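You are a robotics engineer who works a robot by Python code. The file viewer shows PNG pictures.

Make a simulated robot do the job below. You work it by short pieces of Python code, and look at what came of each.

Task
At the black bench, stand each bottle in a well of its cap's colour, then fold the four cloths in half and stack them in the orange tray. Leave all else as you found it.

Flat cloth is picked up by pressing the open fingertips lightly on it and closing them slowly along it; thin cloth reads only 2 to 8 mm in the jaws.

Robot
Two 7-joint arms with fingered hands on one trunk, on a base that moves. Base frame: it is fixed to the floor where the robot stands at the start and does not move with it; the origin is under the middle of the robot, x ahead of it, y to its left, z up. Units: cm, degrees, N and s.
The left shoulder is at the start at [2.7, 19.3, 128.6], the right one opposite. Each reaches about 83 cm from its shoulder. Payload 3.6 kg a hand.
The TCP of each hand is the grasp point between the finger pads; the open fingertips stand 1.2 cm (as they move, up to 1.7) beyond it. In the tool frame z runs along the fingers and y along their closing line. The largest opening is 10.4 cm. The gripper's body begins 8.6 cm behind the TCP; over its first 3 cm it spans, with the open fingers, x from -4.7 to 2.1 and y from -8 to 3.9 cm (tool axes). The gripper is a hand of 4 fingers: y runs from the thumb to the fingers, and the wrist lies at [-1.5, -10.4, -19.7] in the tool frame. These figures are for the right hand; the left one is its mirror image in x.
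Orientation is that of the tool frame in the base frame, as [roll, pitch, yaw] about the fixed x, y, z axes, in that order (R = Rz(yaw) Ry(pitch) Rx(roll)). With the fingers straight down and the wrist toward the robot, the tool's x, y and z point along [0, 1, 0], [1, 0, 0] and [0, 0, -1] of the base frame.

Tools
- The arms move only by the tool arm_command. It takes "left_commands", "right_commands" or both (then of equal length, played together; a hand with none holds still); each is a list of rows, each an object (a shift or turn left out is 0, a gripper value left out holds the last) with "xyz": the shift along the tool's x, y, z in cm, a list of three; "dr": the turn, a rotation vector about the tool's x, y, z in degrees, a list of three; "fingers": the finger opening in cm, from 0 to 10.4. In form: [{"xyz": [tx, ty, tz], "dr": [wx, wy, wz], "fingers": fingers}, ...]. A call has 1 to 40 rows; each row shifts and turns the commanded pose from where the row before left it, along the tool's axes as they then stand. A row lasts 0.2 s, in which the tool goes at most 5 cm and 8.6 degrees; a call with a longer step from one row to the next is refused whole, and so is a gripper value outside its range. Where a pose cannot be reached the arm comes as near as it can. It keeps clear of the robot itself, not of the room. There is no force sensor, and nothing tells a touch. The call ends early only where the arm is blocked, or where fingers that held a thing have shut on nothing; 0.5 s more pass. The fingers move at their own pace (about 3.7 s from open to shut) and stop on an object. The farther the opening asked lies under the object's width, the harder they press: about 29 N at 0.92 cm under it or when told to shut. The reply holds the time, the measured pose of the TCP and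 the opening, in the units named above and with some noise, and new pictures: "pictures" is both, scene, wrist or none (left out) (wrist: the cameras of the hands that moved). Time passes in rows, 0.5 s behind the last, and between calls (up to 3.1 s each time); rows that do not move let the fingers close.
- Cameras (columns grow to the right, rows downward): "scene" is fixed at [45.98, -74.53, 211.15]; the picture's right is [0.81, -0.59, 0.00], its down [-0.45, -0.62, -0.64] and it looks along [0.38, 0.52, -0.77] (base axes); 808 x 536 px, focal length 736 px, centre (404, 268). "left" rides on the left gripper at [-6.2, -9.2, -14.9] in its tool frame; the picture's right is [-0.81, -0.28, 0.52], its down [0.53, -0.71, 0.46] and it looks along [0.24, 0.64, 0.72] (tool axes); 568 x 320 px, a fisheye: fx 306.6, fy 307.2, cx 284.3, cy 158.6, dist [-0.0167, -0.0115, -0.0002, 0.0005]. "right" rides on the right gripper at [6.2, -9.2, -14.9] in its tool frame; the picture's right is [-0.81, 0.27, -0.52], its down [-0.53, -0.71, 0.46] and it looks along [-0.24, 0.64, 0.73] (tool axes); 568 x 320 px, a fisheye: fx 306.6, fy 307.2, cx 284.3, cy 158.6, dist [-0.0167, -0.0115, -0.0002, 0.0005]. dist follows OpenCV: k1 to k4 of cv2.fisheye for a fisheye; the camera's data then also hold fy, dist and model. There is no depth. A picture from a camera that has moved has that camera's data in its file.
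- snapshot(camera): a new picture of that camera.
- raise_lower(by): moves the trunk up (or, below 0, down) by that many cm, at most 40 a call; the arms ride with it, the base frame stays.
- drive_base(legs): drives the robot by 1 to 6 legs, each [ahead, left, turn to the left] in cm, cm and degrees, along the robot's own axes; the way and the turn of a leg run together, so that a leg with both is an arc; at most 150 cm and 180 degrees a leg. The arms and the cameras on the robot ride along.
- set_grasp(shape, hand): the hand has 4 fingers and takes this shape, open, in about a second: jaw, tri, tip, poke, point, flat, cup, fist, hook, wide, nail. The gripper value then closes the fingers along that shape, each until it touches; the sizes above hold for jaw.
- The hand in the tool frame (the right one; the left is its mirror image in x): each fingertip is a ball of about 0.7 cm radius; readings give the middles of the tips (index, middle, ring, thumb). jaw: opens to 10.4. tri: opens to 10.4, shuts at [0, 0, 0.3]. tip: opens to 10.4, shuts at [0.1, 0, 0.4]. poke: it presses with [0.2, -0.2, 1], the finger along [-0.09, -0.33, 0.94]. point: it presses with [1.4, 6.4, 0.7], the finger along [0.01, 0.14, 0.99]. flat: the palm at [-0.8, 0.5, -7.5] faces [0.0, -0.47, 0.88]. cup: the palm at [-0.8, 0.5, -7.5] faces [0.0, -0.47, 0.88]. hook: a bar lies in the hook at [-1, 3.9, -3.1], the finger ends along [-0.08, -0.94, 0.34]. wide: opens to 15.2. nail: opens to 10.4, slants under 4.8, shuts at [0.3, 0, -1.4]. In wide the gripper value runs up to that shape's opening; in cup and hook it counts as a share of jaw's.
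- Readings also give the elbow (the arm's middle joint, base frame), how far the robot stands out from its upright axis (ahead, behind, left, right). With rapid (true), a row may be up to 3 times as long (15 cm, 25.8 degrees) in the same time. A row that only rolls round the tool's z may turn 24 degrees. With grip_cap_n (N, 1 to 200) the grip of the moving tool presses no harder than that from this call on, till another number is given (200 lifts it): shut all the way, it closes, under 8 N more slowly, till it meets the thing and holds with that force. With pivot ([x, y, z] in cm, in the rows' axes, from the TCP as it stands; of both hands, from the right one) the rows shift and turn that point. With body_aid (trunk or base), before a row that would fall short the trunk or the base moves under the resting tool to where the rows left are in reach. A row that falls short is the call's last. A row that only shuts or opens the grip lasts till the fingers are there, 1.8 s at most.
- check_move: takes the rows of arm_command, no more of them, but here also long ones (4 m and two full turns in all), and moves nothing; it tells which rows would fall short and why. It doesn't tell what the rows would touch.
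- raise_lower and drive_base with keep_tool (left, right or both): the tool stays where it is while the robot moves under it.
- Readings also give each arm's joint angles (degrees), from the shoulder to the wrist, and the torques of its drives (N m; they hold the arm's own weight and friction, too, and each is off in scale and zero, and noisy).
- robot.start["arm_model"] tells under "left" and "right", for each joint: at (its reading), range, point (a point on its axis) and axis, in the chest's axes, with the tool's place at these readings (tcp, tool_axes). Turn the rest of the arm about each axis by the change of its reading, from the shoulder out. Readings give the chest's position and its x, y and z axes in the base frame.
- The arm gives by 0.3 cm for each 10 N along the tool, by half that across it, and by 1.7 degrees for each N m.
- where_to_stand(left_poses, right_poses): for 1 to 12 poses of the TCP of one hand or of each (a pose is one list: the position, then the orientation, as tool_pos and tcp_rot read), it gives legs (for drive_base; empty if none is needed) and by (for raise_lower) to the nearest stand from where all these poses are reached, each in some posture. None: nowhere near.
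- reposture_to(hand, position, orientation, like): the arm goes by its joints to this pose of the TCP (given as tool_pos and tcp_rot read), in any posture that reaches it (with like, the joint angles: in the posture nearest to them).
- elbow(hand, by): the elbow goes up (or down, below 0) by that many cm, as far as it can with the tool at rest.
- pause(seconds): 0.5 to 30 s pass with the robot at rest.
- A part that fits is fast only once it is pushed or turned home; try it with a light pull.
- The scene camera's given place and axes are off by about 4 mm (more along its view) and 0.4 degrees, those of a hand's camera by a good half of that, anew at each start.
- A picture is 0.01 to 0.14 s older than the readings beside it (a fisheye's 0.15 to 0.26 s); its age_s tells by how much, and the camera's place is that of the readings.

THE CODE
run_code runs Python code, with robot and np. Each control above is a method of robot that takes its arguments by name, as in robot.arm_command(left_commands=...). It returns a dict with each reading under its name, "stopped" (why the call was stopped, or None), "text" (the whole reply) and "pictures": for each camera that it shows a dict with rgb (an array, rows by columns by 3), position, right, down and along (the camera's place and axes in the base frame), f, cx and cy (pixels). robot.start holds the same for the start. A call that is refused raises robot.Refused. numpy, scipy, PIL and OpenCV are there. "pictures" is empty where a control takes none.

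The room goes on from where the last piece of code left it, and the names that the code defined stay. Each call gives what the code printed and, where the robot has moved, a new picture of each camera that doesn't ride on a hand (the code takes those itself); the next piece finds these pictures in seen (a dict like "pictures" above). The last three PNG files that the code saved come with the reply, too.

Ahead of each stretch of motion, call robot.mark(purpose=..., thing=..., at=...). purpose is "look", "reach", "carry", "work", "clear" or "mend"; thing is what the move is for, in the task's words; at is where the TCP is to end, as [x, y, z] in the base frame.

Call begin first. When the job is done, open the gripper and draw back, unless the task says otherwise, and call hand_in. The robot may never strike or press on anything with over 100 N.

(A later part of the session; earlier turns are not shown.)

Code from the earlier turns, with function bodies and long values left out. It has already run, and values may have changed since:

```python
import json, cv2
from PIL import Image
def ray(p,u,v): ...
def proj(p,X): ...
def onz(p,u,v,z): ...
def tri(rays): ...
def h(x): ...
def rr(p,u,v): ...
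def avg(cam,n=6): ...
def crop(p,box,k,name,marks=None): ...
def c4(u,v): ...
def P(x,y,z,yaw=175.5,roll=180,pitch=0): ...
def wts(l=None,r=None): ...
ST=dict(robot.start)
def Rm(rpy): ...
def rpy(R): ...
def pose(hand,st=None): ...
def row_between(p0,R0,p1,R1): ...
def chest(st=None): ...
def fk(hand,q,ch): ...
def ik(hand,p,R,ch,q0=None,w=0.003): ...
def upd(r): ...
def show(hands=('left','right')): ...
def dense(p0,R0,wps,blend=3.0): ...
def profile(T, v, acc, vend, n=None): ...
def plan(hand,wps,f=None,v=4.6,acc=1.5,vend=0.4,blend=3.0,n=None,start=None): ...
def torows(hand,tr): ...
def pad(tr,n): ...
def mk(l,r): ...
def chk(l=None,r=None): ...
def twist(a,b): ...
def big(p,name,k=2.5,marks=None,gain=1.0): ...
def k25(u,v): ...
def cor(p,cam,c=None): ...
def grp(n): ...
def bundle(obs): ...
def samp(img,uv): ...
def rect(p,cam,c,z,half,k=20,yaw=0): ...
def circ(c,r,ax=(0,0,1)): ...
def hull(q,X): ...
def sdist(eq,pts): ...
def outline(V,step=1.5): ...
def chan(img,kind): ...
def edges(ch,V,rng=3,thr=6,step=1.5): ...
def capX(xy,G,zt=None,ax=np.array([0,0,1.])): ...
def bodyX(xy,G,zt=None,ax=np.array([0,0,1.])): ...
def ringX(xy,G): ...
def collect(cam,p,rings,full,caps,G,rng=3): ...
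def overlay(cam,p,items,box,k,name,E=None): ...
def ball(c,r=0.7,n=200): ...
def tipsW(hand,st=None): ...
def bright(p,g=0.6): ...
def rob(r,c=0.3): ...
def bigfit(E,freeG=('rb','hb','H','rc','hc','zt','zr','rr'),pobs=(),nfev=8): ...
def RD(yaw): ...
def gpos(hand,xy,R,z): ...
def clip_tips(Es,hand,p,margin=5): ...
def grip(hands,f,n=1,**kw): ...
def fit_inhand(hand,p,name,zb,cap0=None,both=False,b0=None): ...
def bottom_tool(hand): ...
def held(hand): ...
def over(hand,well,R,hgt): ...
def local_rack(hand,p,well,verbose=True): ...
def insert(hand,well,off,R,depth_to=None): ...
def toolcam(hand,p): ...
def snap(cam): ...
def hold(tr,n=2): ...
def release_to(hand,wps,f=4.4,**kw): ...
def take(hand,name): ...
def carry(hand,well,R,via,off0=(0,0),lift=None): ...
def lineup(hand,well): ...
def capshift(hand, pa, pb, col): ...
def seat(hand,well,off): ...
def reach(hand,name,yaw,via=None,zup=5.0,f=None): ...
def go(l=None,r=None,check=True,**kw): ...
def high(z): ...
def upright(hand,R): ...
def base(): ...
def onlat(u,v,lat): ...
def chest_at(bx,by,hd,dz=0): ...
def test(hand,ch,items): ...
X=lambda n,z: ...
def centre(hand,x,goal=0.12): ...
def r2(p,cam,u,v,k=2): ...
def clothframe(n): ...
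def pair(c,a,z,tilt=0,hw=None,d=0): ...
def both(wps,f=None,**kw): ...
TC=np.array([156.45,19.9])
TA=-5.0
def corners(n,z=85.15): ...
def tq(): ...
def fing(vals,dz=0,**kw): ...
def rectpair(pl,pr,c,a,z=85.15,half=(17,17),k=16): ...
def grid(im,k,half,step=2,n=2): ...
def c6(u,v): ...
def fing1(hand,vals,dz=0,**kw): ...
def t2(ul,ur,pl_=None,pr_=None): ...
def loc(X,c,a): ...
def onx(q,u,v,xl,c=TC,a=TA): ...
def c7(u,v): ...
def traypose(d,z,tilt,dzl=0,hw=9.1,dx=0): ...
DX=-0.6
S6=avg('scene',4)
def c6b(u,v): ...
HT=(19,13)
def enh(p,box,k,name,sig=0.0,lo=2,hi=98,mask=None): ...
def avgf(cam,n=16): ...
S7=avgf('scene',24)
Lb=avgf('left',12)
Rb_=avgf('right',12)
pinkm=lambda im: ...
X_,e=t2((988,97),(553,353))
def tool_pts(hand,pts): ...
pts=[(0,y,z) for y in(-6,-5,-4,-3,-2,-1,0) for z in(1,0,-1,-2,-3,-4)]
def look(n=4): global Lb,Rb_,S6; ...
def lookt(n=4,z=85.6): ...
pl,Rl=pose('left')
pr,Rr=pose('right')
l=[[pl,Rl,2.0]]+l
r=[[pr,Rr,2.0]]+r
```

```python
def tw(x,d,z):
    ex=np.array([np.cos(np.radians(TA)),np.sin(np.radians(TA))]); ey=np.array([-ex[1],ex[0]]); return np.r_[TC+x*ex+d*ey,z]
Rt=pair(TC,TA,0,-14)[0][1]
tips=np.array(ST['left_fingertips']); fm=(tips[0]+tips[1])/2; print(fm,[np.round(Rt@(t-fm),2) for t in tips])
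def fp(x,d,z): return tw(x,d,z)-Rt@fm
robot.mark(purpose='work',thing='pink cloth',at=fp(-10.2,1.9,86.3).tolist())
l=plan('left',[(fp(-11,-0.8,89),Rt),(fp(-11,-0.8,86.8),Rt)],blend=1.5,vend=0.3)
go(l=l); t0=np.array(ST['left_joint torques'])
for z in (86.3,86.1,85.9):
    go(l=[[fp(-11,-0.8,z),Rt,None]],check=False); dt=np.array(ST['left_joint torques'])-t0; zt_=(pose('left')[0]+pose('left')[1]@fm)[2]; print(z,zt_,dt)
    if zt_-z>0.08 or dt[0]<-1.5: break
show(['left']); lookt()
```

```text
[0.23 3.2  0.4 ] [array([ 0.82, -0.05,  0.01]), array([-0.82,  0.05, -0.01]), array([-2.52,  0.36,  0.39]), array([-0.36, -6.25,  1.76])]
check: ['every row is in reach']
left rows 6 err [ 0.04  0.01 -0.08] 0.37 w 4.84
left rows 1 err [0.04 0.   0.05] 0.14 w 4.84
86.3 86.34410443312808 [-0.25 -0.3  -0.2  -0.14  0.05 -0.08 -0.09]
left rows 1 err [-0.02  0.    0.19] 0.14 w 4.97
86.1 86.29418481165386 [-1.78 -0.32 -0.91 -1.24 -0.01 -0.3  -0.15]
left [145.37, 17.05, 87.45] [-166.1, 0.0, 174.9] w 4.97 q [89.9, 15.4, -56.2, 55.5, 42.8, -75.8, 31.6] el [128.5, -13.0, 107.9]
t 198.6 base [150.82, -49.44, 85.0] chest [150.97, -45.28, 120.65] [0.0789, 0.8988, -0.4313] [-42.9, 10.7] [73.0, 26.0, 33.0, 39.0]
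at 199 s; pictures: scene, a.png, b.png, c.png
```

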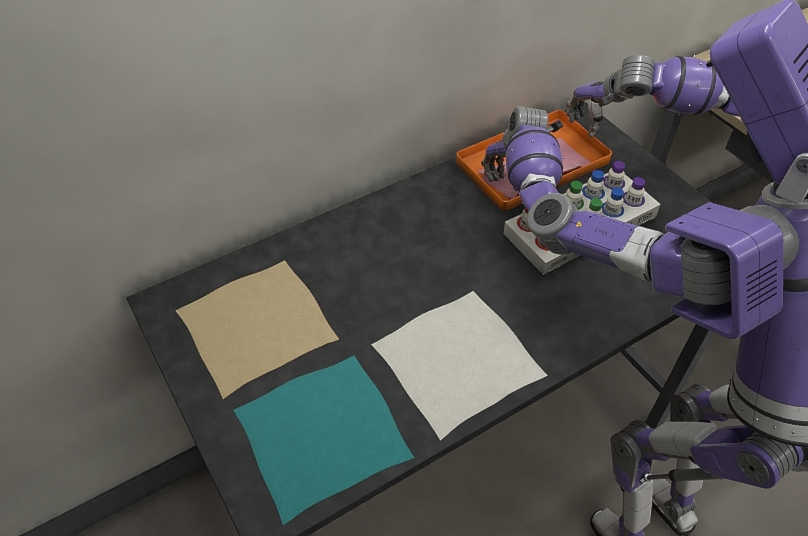

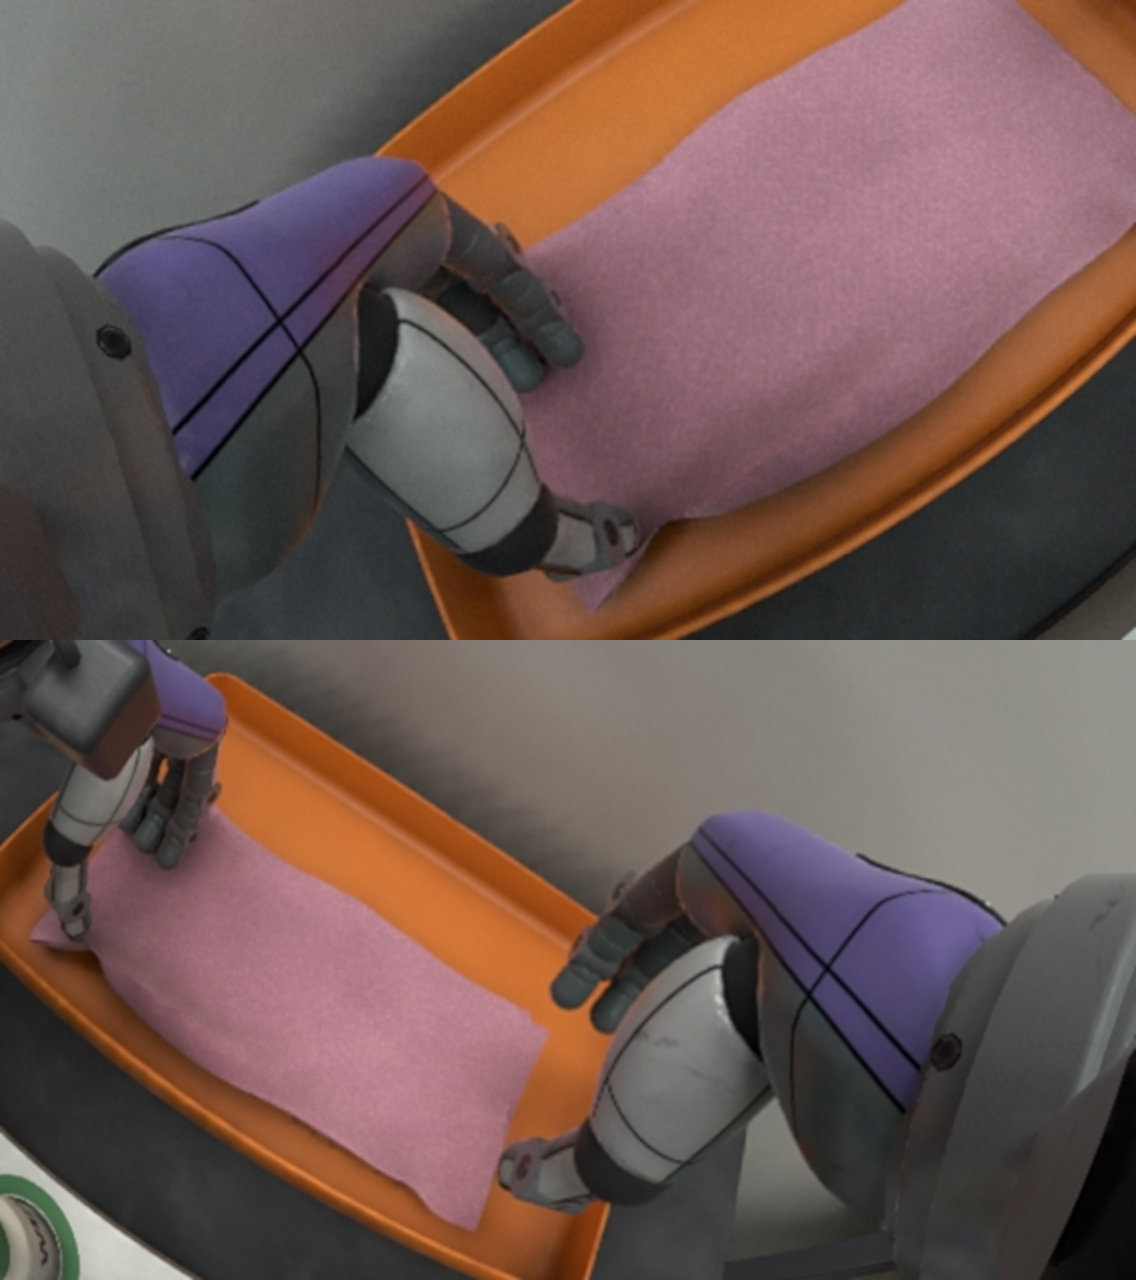

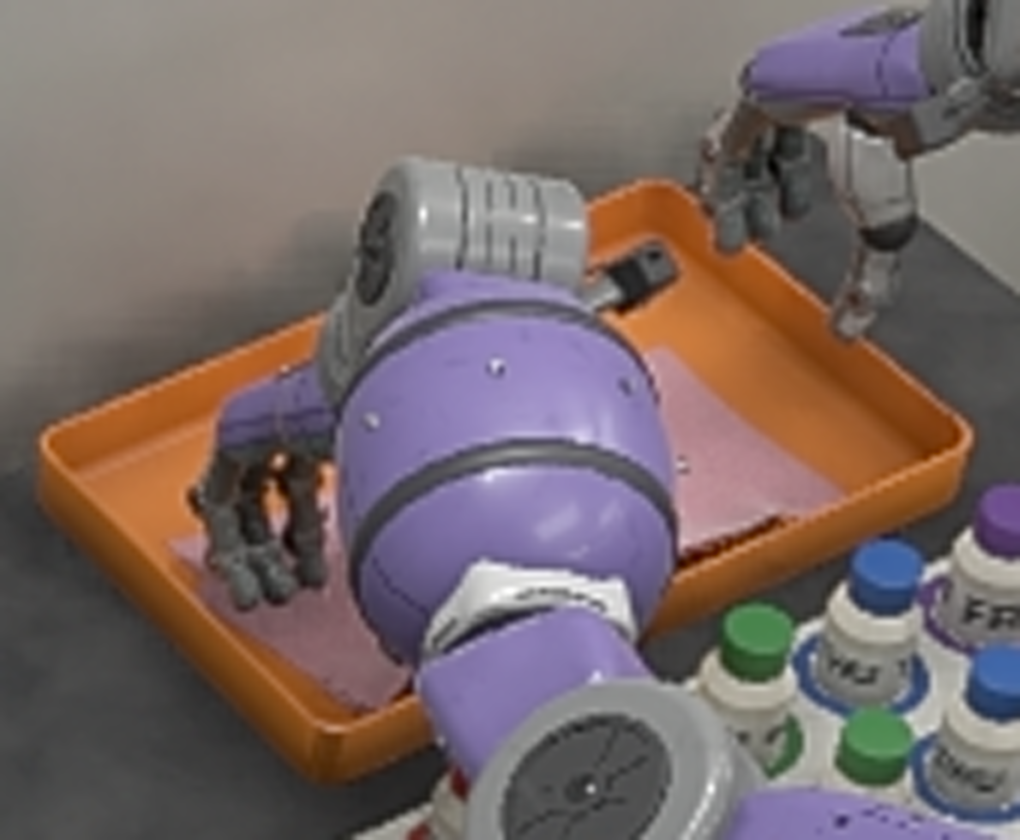

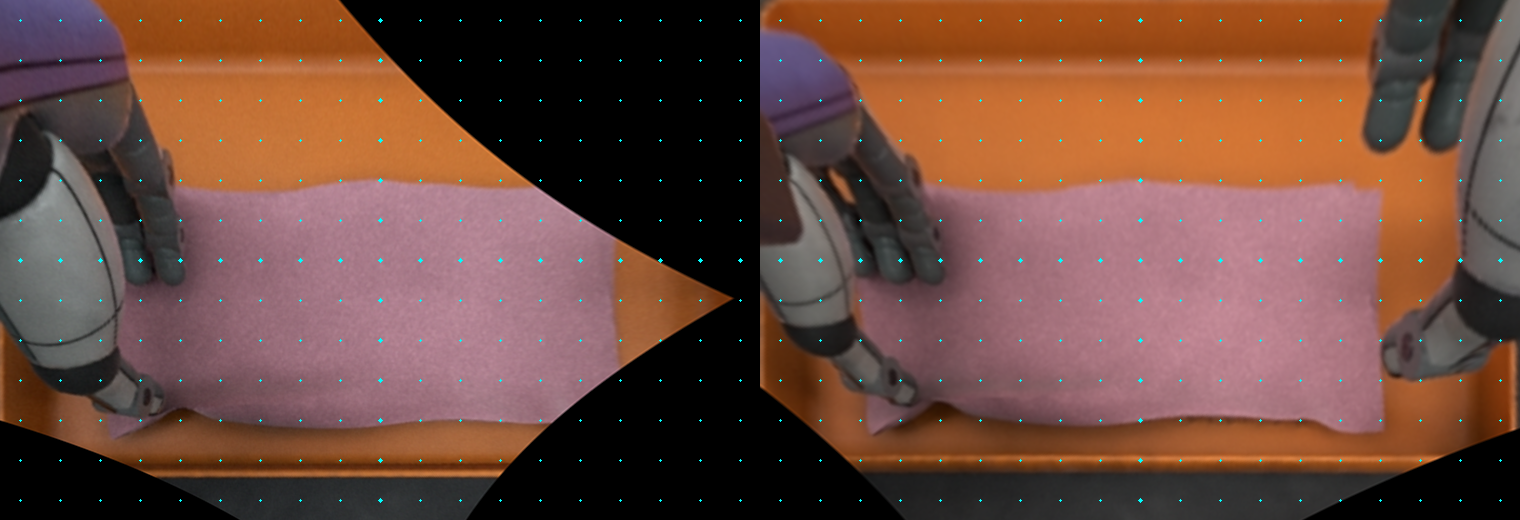

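```python
p,R=pose('left'); dv=tw(0.9,2.6,0)-tw(0,0,0)
l=[[p+dv*t,R,None] for t in(0.12,0.35,0.6,0.85,1.0,1.0)]
go(l=l,check=False); print(ST['left_joint torques'])
Rb_=avgf('right',3); big(Rb_,'d.png',2)
p,R=pose('left')
robot.mark(purpose='clear',thing='pink cloth',at=traypose(-5.5,97.5,0,dx=DX,hw=9.4)[0][0].tolist())
go(l=hold(plan('left',[(p+[0,0,3.5],R),traypose(-5.5,97.5,0,dx=DX,hw=9.4)[0]],blend=2),1))
lookt(6)
```

```text
left rows 6 err [-0.04  0.02  0.02] 0.14 w 5.03
[17.48, 0.04, 2.71, 3.52, -0.13, 0.38, 0.14]
check: ['every row is in reach']
left rows 7 err [-0.04 -0.04 -0.17] 0.41 w 5.03
at 202 s; pictures: scene, a.png, b.png, c.png
```

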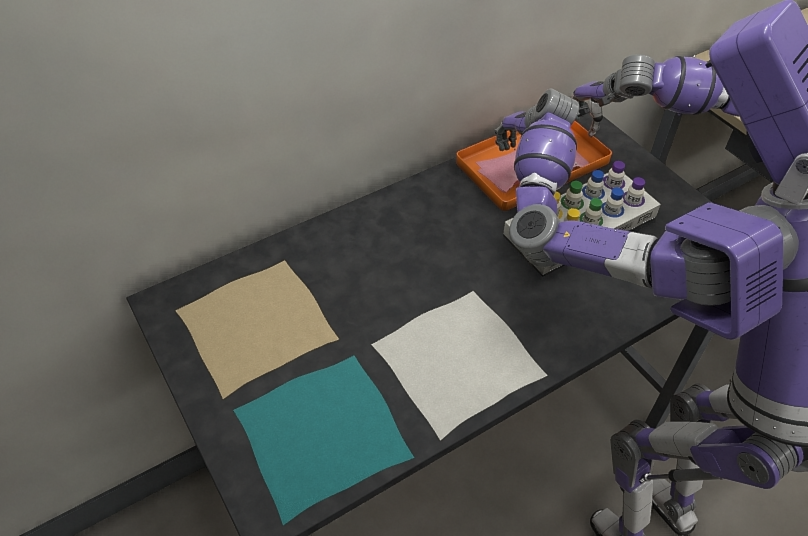

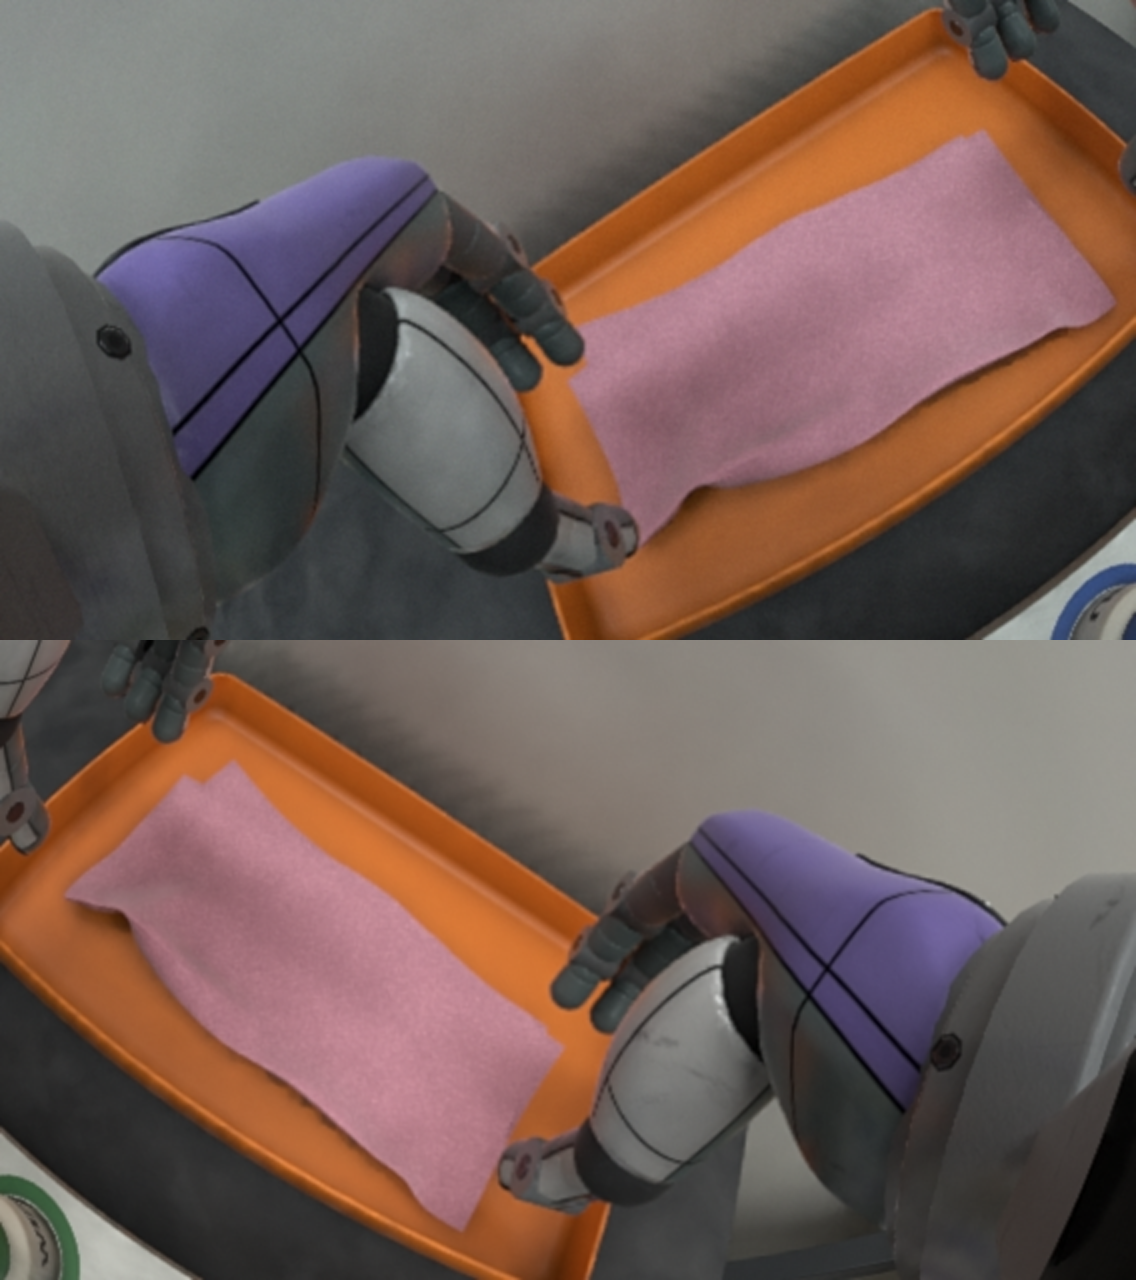

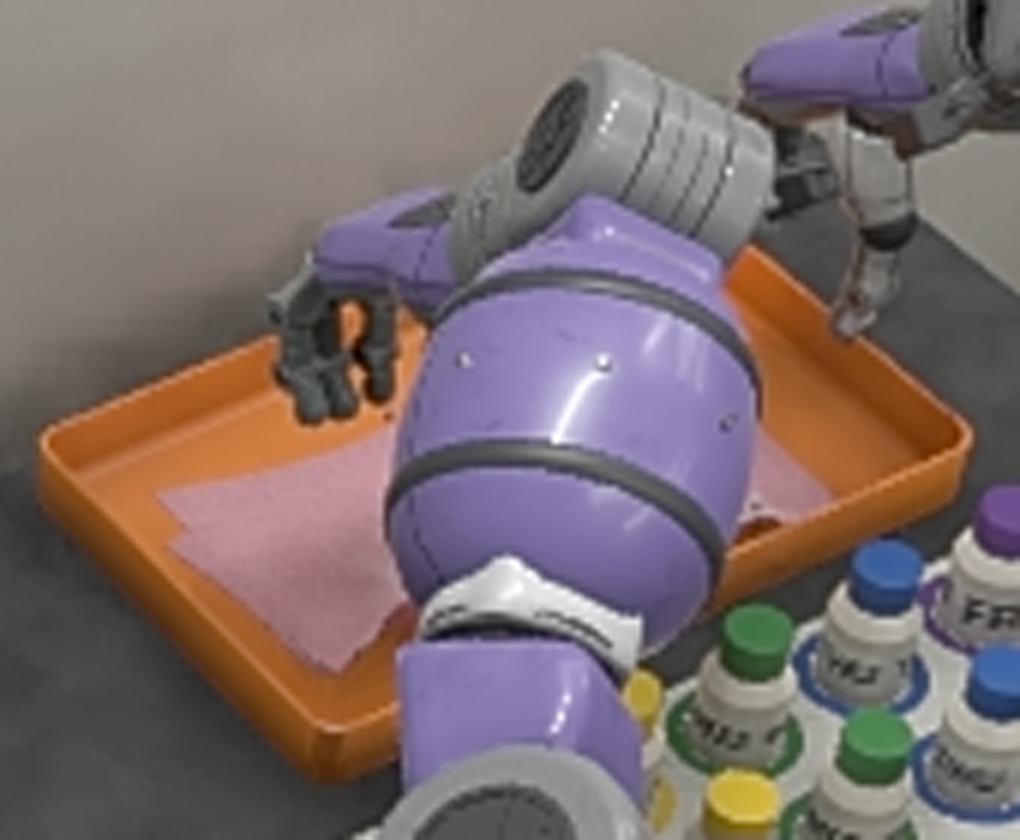

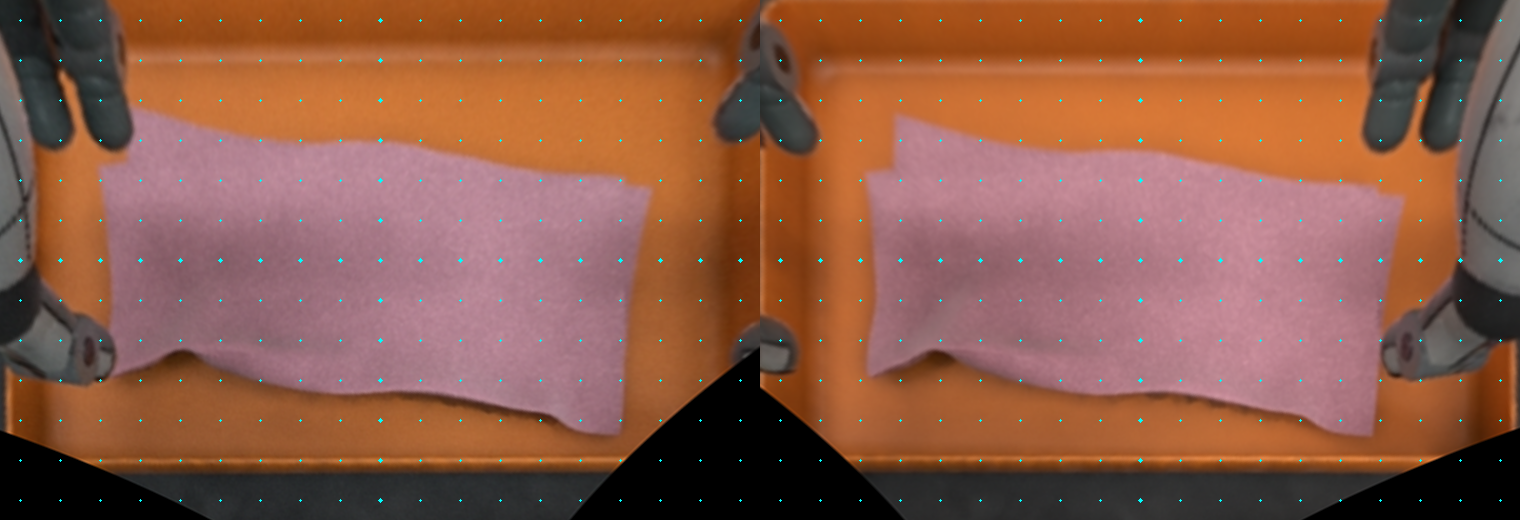

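```python
Lb=avgf('left',8);Rb_=avgf('right',8);S6=avgf('scene',8)
cc=tw(-11,3,0)[:2]
ims=[rect(p,c,cc,85.5,(6,7),40,TA) for p,c in[(Lb,'left'),(Rb_,'right'),(S6,'scene')]]
Image.fromarray(grid(np.hstack(ims),40,(6,7),step=1,n=3)).save('a.png')
print(ST['left_tool_pos'],Lb['position'],Lb['age_s'])
```

```text
[145.97, 15.25, 97.33] [151.35   5.53 112.18] 0.214
at 202 s; pictures: a.png
```

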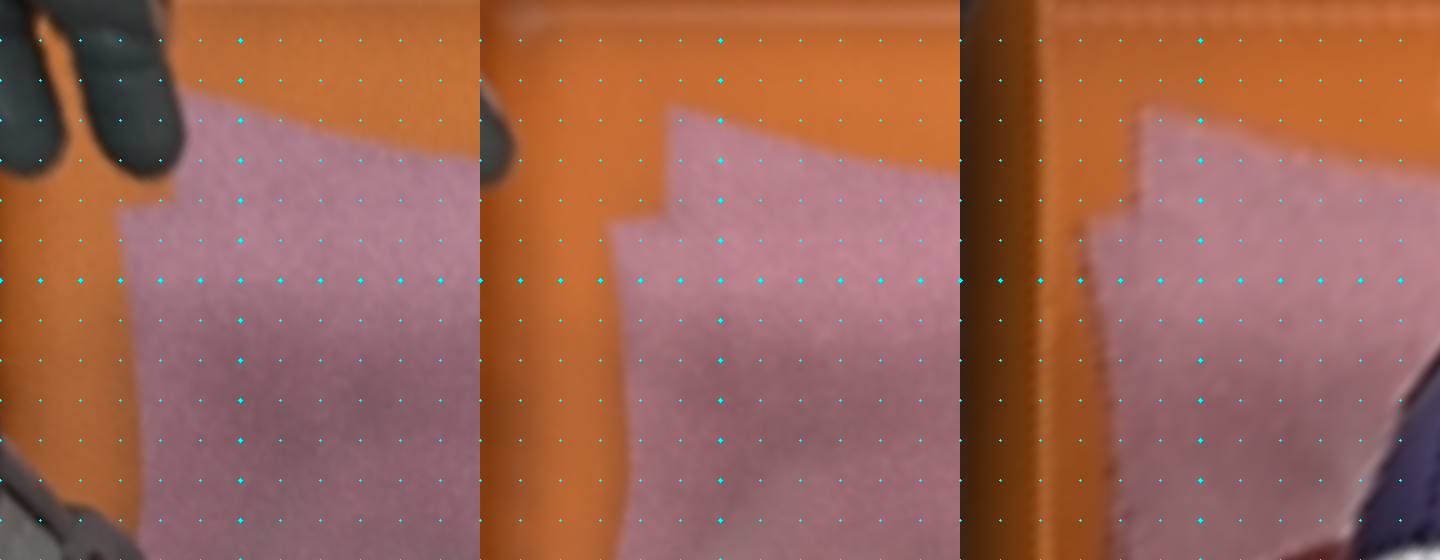

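```python
T_=tw(-13.45,3.7,0); I_=tw(-11.75,6.7,0)
dI=np.array([-0.62,1.68,0]); dT=np.array([0,-1.72,0])
v=(I_-T_)[:2]; ang=np.degrees(np.arctan2(v[1],v[0]))
R0t=RD(180); v0=(R0t@(dI-dT))[:2]; yaw=180+ang-np.degrees(np.arctan2(v0[1],v0[0])); Rf=RD(yaw)
pf=(T_+I_)/2-Rf@((dI+dT)/2); print(yaw,pf,loc(pf,TC,TA))
robot.mark(purpose='mend',thing='pink cloth',at=[pf[0],pf[1],86.4])
o=upd(robot.drive_base(legs=[[3.5,0,0]])); show()
l=plan('left',[(pf+[0,0,90],Rf),(pf+[0,0,87.3],Rf)],f=1.95,blend=2,vend=0.3)
go(l=hold(l,2)); print(ST['left_fingertips'],[loc(t,TC,TA) for t in tipsW('left')])
Lb=avgf('left',4);Rb_=avgf('right',4);S6=avgf('scene',4)
ims=[rect(p,c,cc,85.5,(6,7),40,TA) for p,c in[(Lb,'left'),(Rb_,'right'),(S6,'scene')]]
Image.fromarray(grid(np.hstack(ims),40,(6,7),step=1,n=3)).save('a.png'); big(Lb,'b.png',2); big(Rb_,'c.png',2)
```

```text
155.79572040713578 [144.08  26.32   0.  ] [-12.89   5.32   0.  ]
left [146.34, 19.0, 97.19] [-179.9, 0.3, 175.2] w 5.03 q [90.7, 25.6, -55.7, 84.8, 37.5, -82.9, 45.4] el [123.3, -10.1, 108.9]
right [165.09, 17.33, 97.41] [-179.9, 0.1, 175.0] w 4.94 q [101.0, 27.6, -72.0, 83.9, 46.1, -77.0, 54.1] el [185.0, -14.4, 113.2]
t 202.7 base [150.78, -46.24, 85.0] chest [151.29, -41.49, 120.55] [0.0788, 0.8976, -0.4338] [-42.9, 10.8] [71.0, 26.0, 38.0, 39.0]
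check: ['every row is in reach']
left rows 9 err [ 0.02 -0.04  0.11] 0.0 w 1.9
[[-0.63, 1.61, 0.41], [1.09, 1.66, 0.38], [2.7, 1.66, 0.01], [0.05, -1.73, 0.31]] [array([-11.73,   6.59,  87.  ]), array([-13.34,   7.21,  87.03]), array([-14.86,   7.73,  87.4 ]), array([-13.48,   3.66,  87.1 ])]
at 205 s; pictures: scene, a.png, b.png, c.png
```

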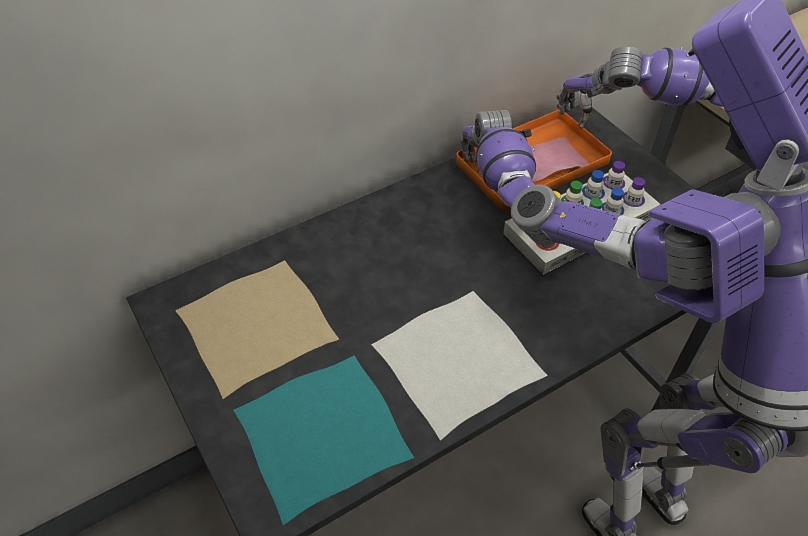

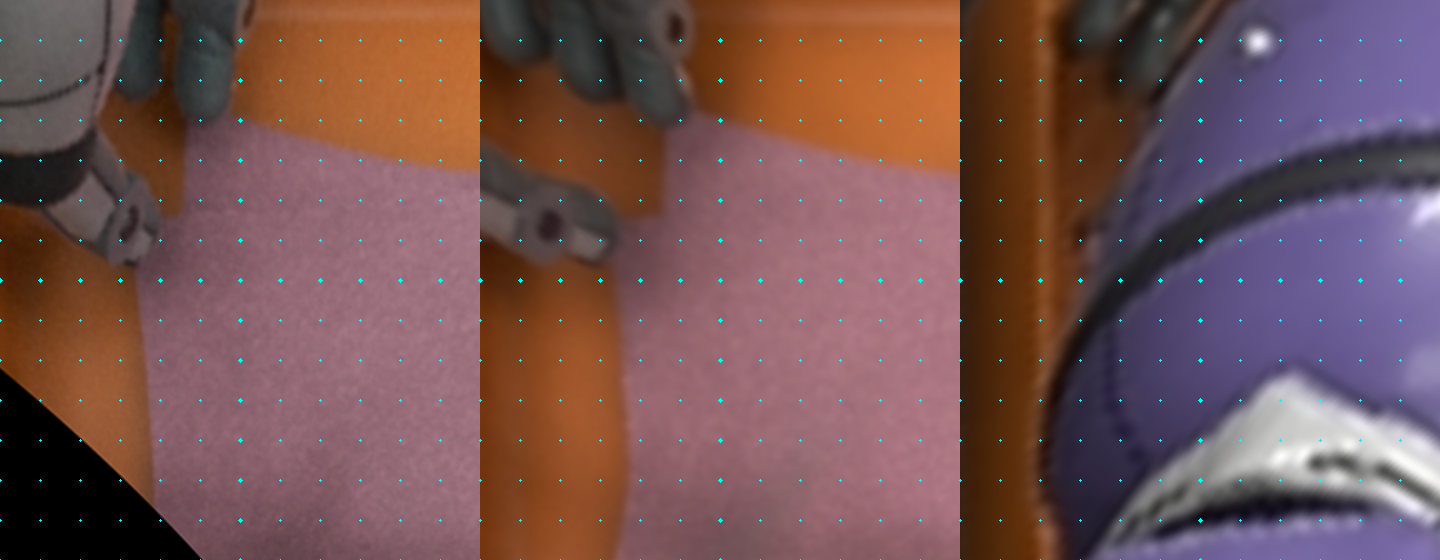

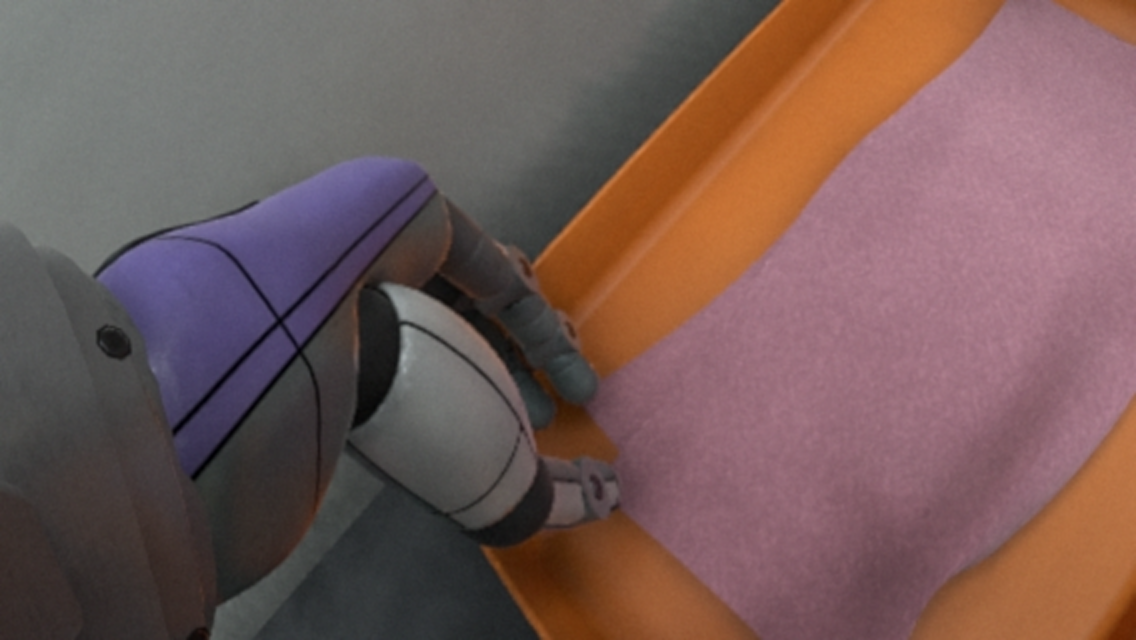

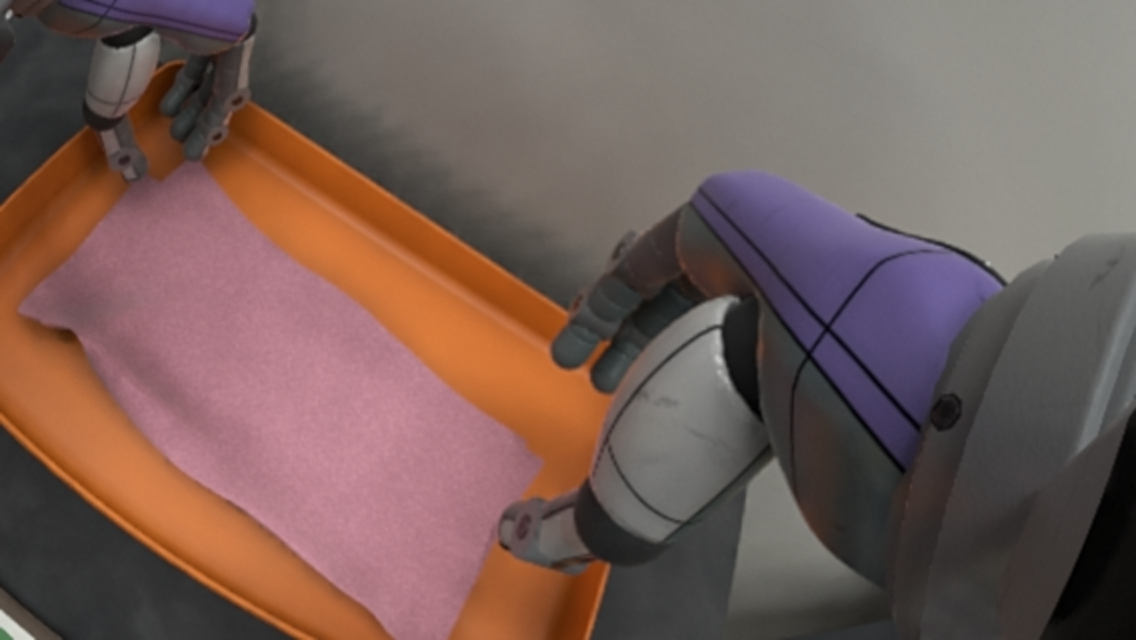

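```python
pf2=pf+(tw(0.12,0.03,0)-tw(0,0,0)); t0=np.array(ST['left_joint torques'])
go(l=[[pf2+[0,0,z],Rf,None] for z in(86.8,86.5,86.3)],check=False); print(np.array(ST['left_joint torques'])-t0,ST['left_fingertips'],[loc(t,TC,TA) for t in tipsW('left')])
if ST['left_tool_pos'][2]<86.4:
    go(l=[[pf2+[0,0,86.12],Rf,None]],check=False); print(np.array(ST['left_joint torques'])-t0,ST['left_fingertips'])
rows=[dict(xyz=[0,0.2,0],fingers=1.3),dict(xyz=[0,0.25,0],fingers=0),dict(xyz=[0,0.25,0]),dict(xyz=[0,0.1,0]),dict(),dict()]
o=upd(robot.arm_command(left_commands=rows)); print(ST['left_gripper_width'],ST['left_fingertips'],[loc(t,TC,TA) for t in tipsW('left')])
Lb=avgf('left',4);Rb_=avgf('right',4)
ims=[rect(p,c,cc,85.5,(6,7),40,TA) for p,c in[(Lb,'left'),(Rb_,'right')]]
Image.fromarray(grid(np.hstack(ims),40,(6,7),step=1,n=2)).save('a.png'); big(Lb,'b.png',2); big(Rb_,'c.png',2)
```

```text
left rows 3 err [ 0.02 -0.02  0.34] 0.23 w 1.94
[-3.06 -1.46 -1.11 -1.37  0.02 -0.33 -0.06] [[-0.63, 1.61, 0.41], [1.09, 1.66, 0.38], [2.77, 1.58, 0.01], [0.05, -1.73, 0.31]] [array([-11.62,   6.65,  86.24]), array([-13.23,   7.26,  86.27]), array([-14.84,   7.73,  86.64]), array([-13.36,   3.71,  86.32])]
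STOPPED: stopped in row 6 (left hand): the held thing left the tool; the commanded pose is now the measured one
0.32 [[-0.68, 0.75, 0.22], [1.08, 0.52, 0.17], [2.68, 0.29, -0.07], [0.06, -0.04, -0.04]] [array([-11.69,   6.64,  86.35]), array([-13.42,   6.99,  86.39]), array([-15.01,   7.3 ,  86.63]), array([-12.64,   6.13,  86.6 ])]
at 208 s; pictures: scene, a.png, b.png, c.png
```

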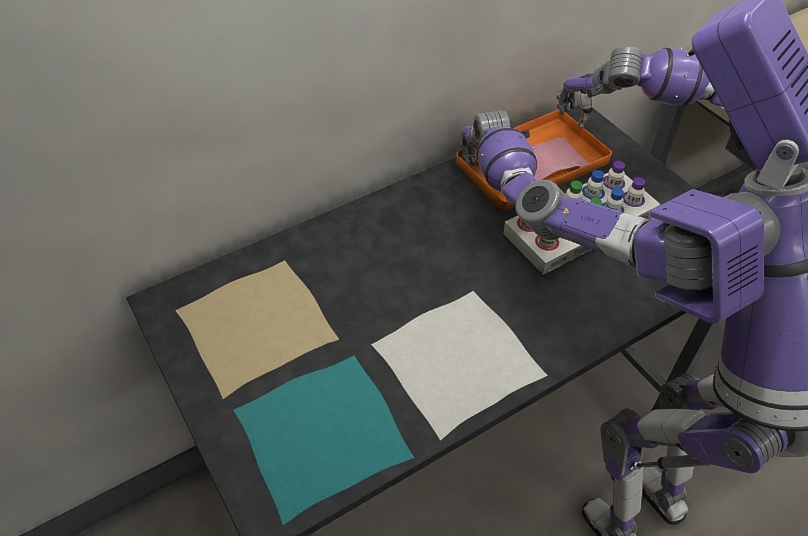

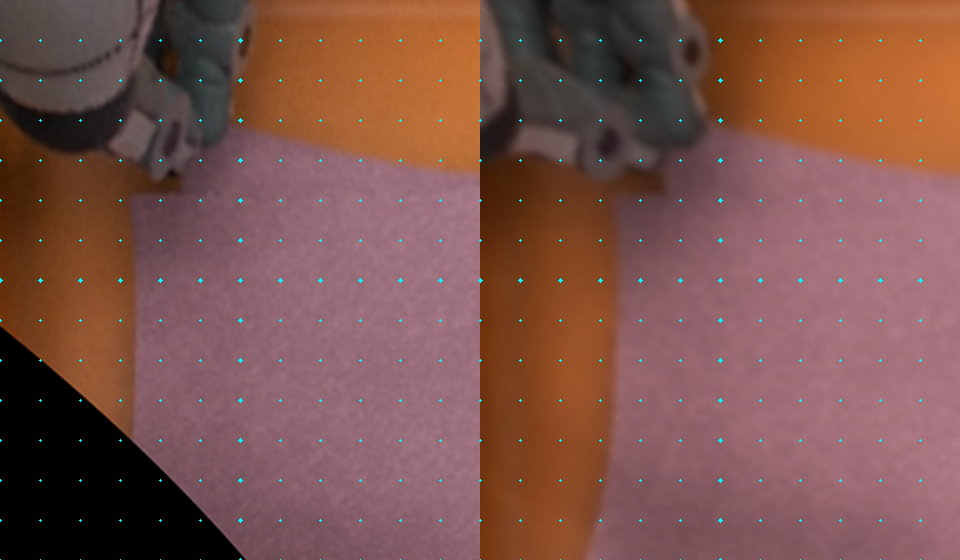

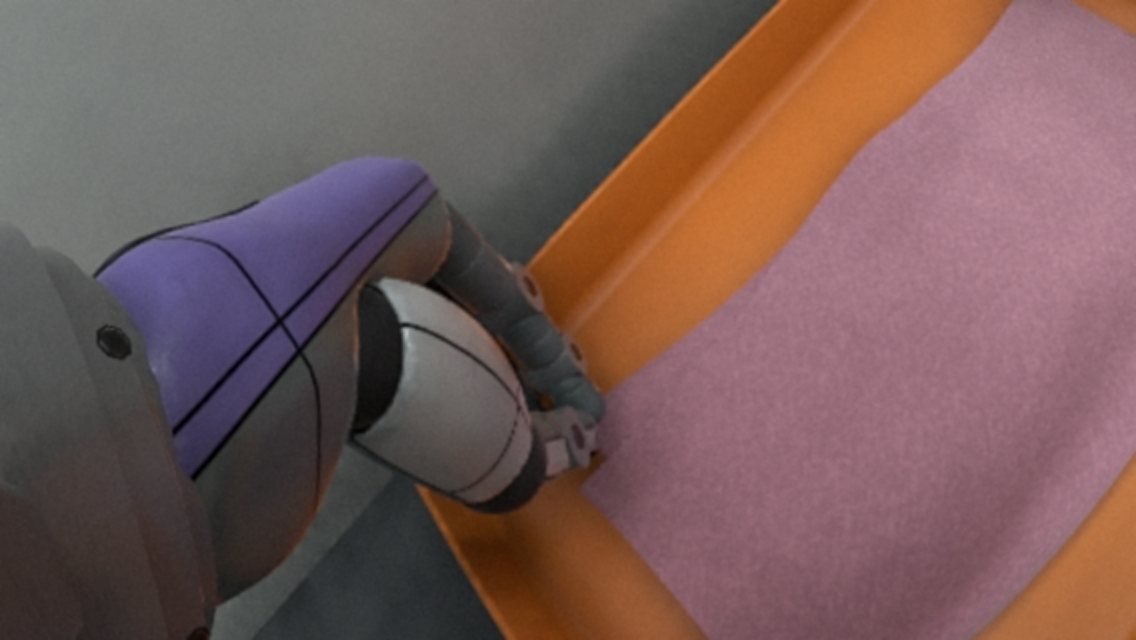

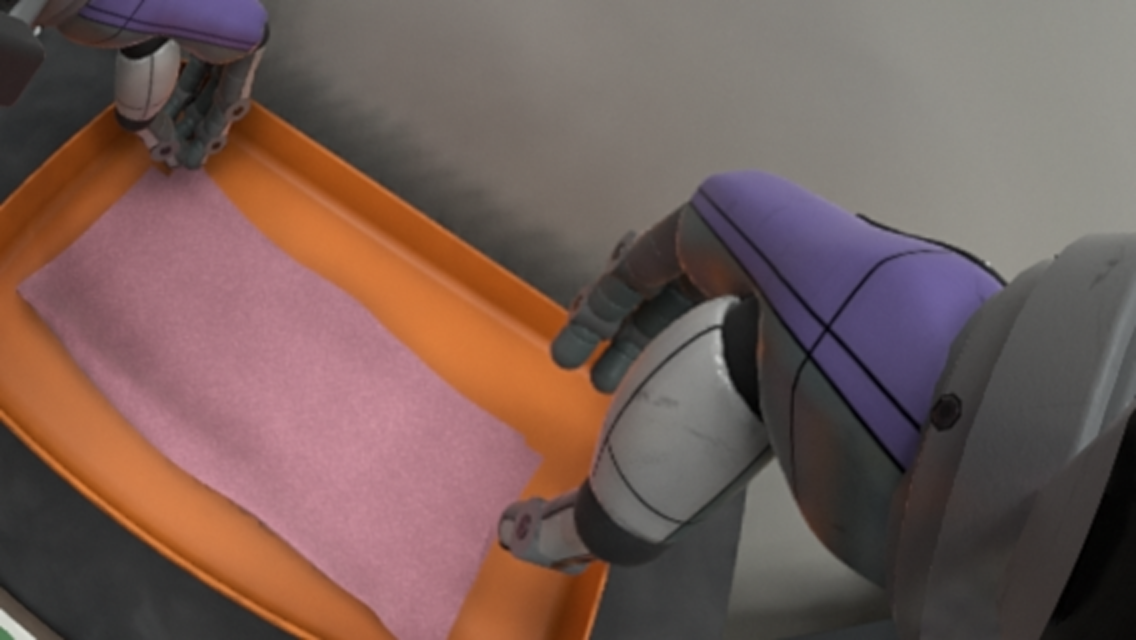

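```python
HW=10.2
p,R=pose('left'); bo,bR=base(); hd=ST['robot x, y, heading'][2]
Lp,Rp=pair((bo+bR@np.array([60,0,0]))[:2],hd-90,100.5)
robot.mark(purpose='clear',thing='pink cloth',at=Lp[0].tolist())
l=[[p+[0,0,0.6],R,None],[p+[0,0,1.5],R,4.8]]+plan('left',[(p+[0,0,5],R),Lp],start=(p+[0,0,1.5],R),acc=2.5)
r=plan('right',[Rp],n=len(l))
go(hold(l,2),hold(r,2)); lookt(6)
```

```text
check: ['every row is in reach']
left rows 10 err [ 0.01  0.02 -0.1 ] 0.17 w 4.66
right rows 10 err [-0.   -0.01  0.06] 0.0 w 4.94
at 210 s; pictures: scene, a.png, b.png, c.png
```

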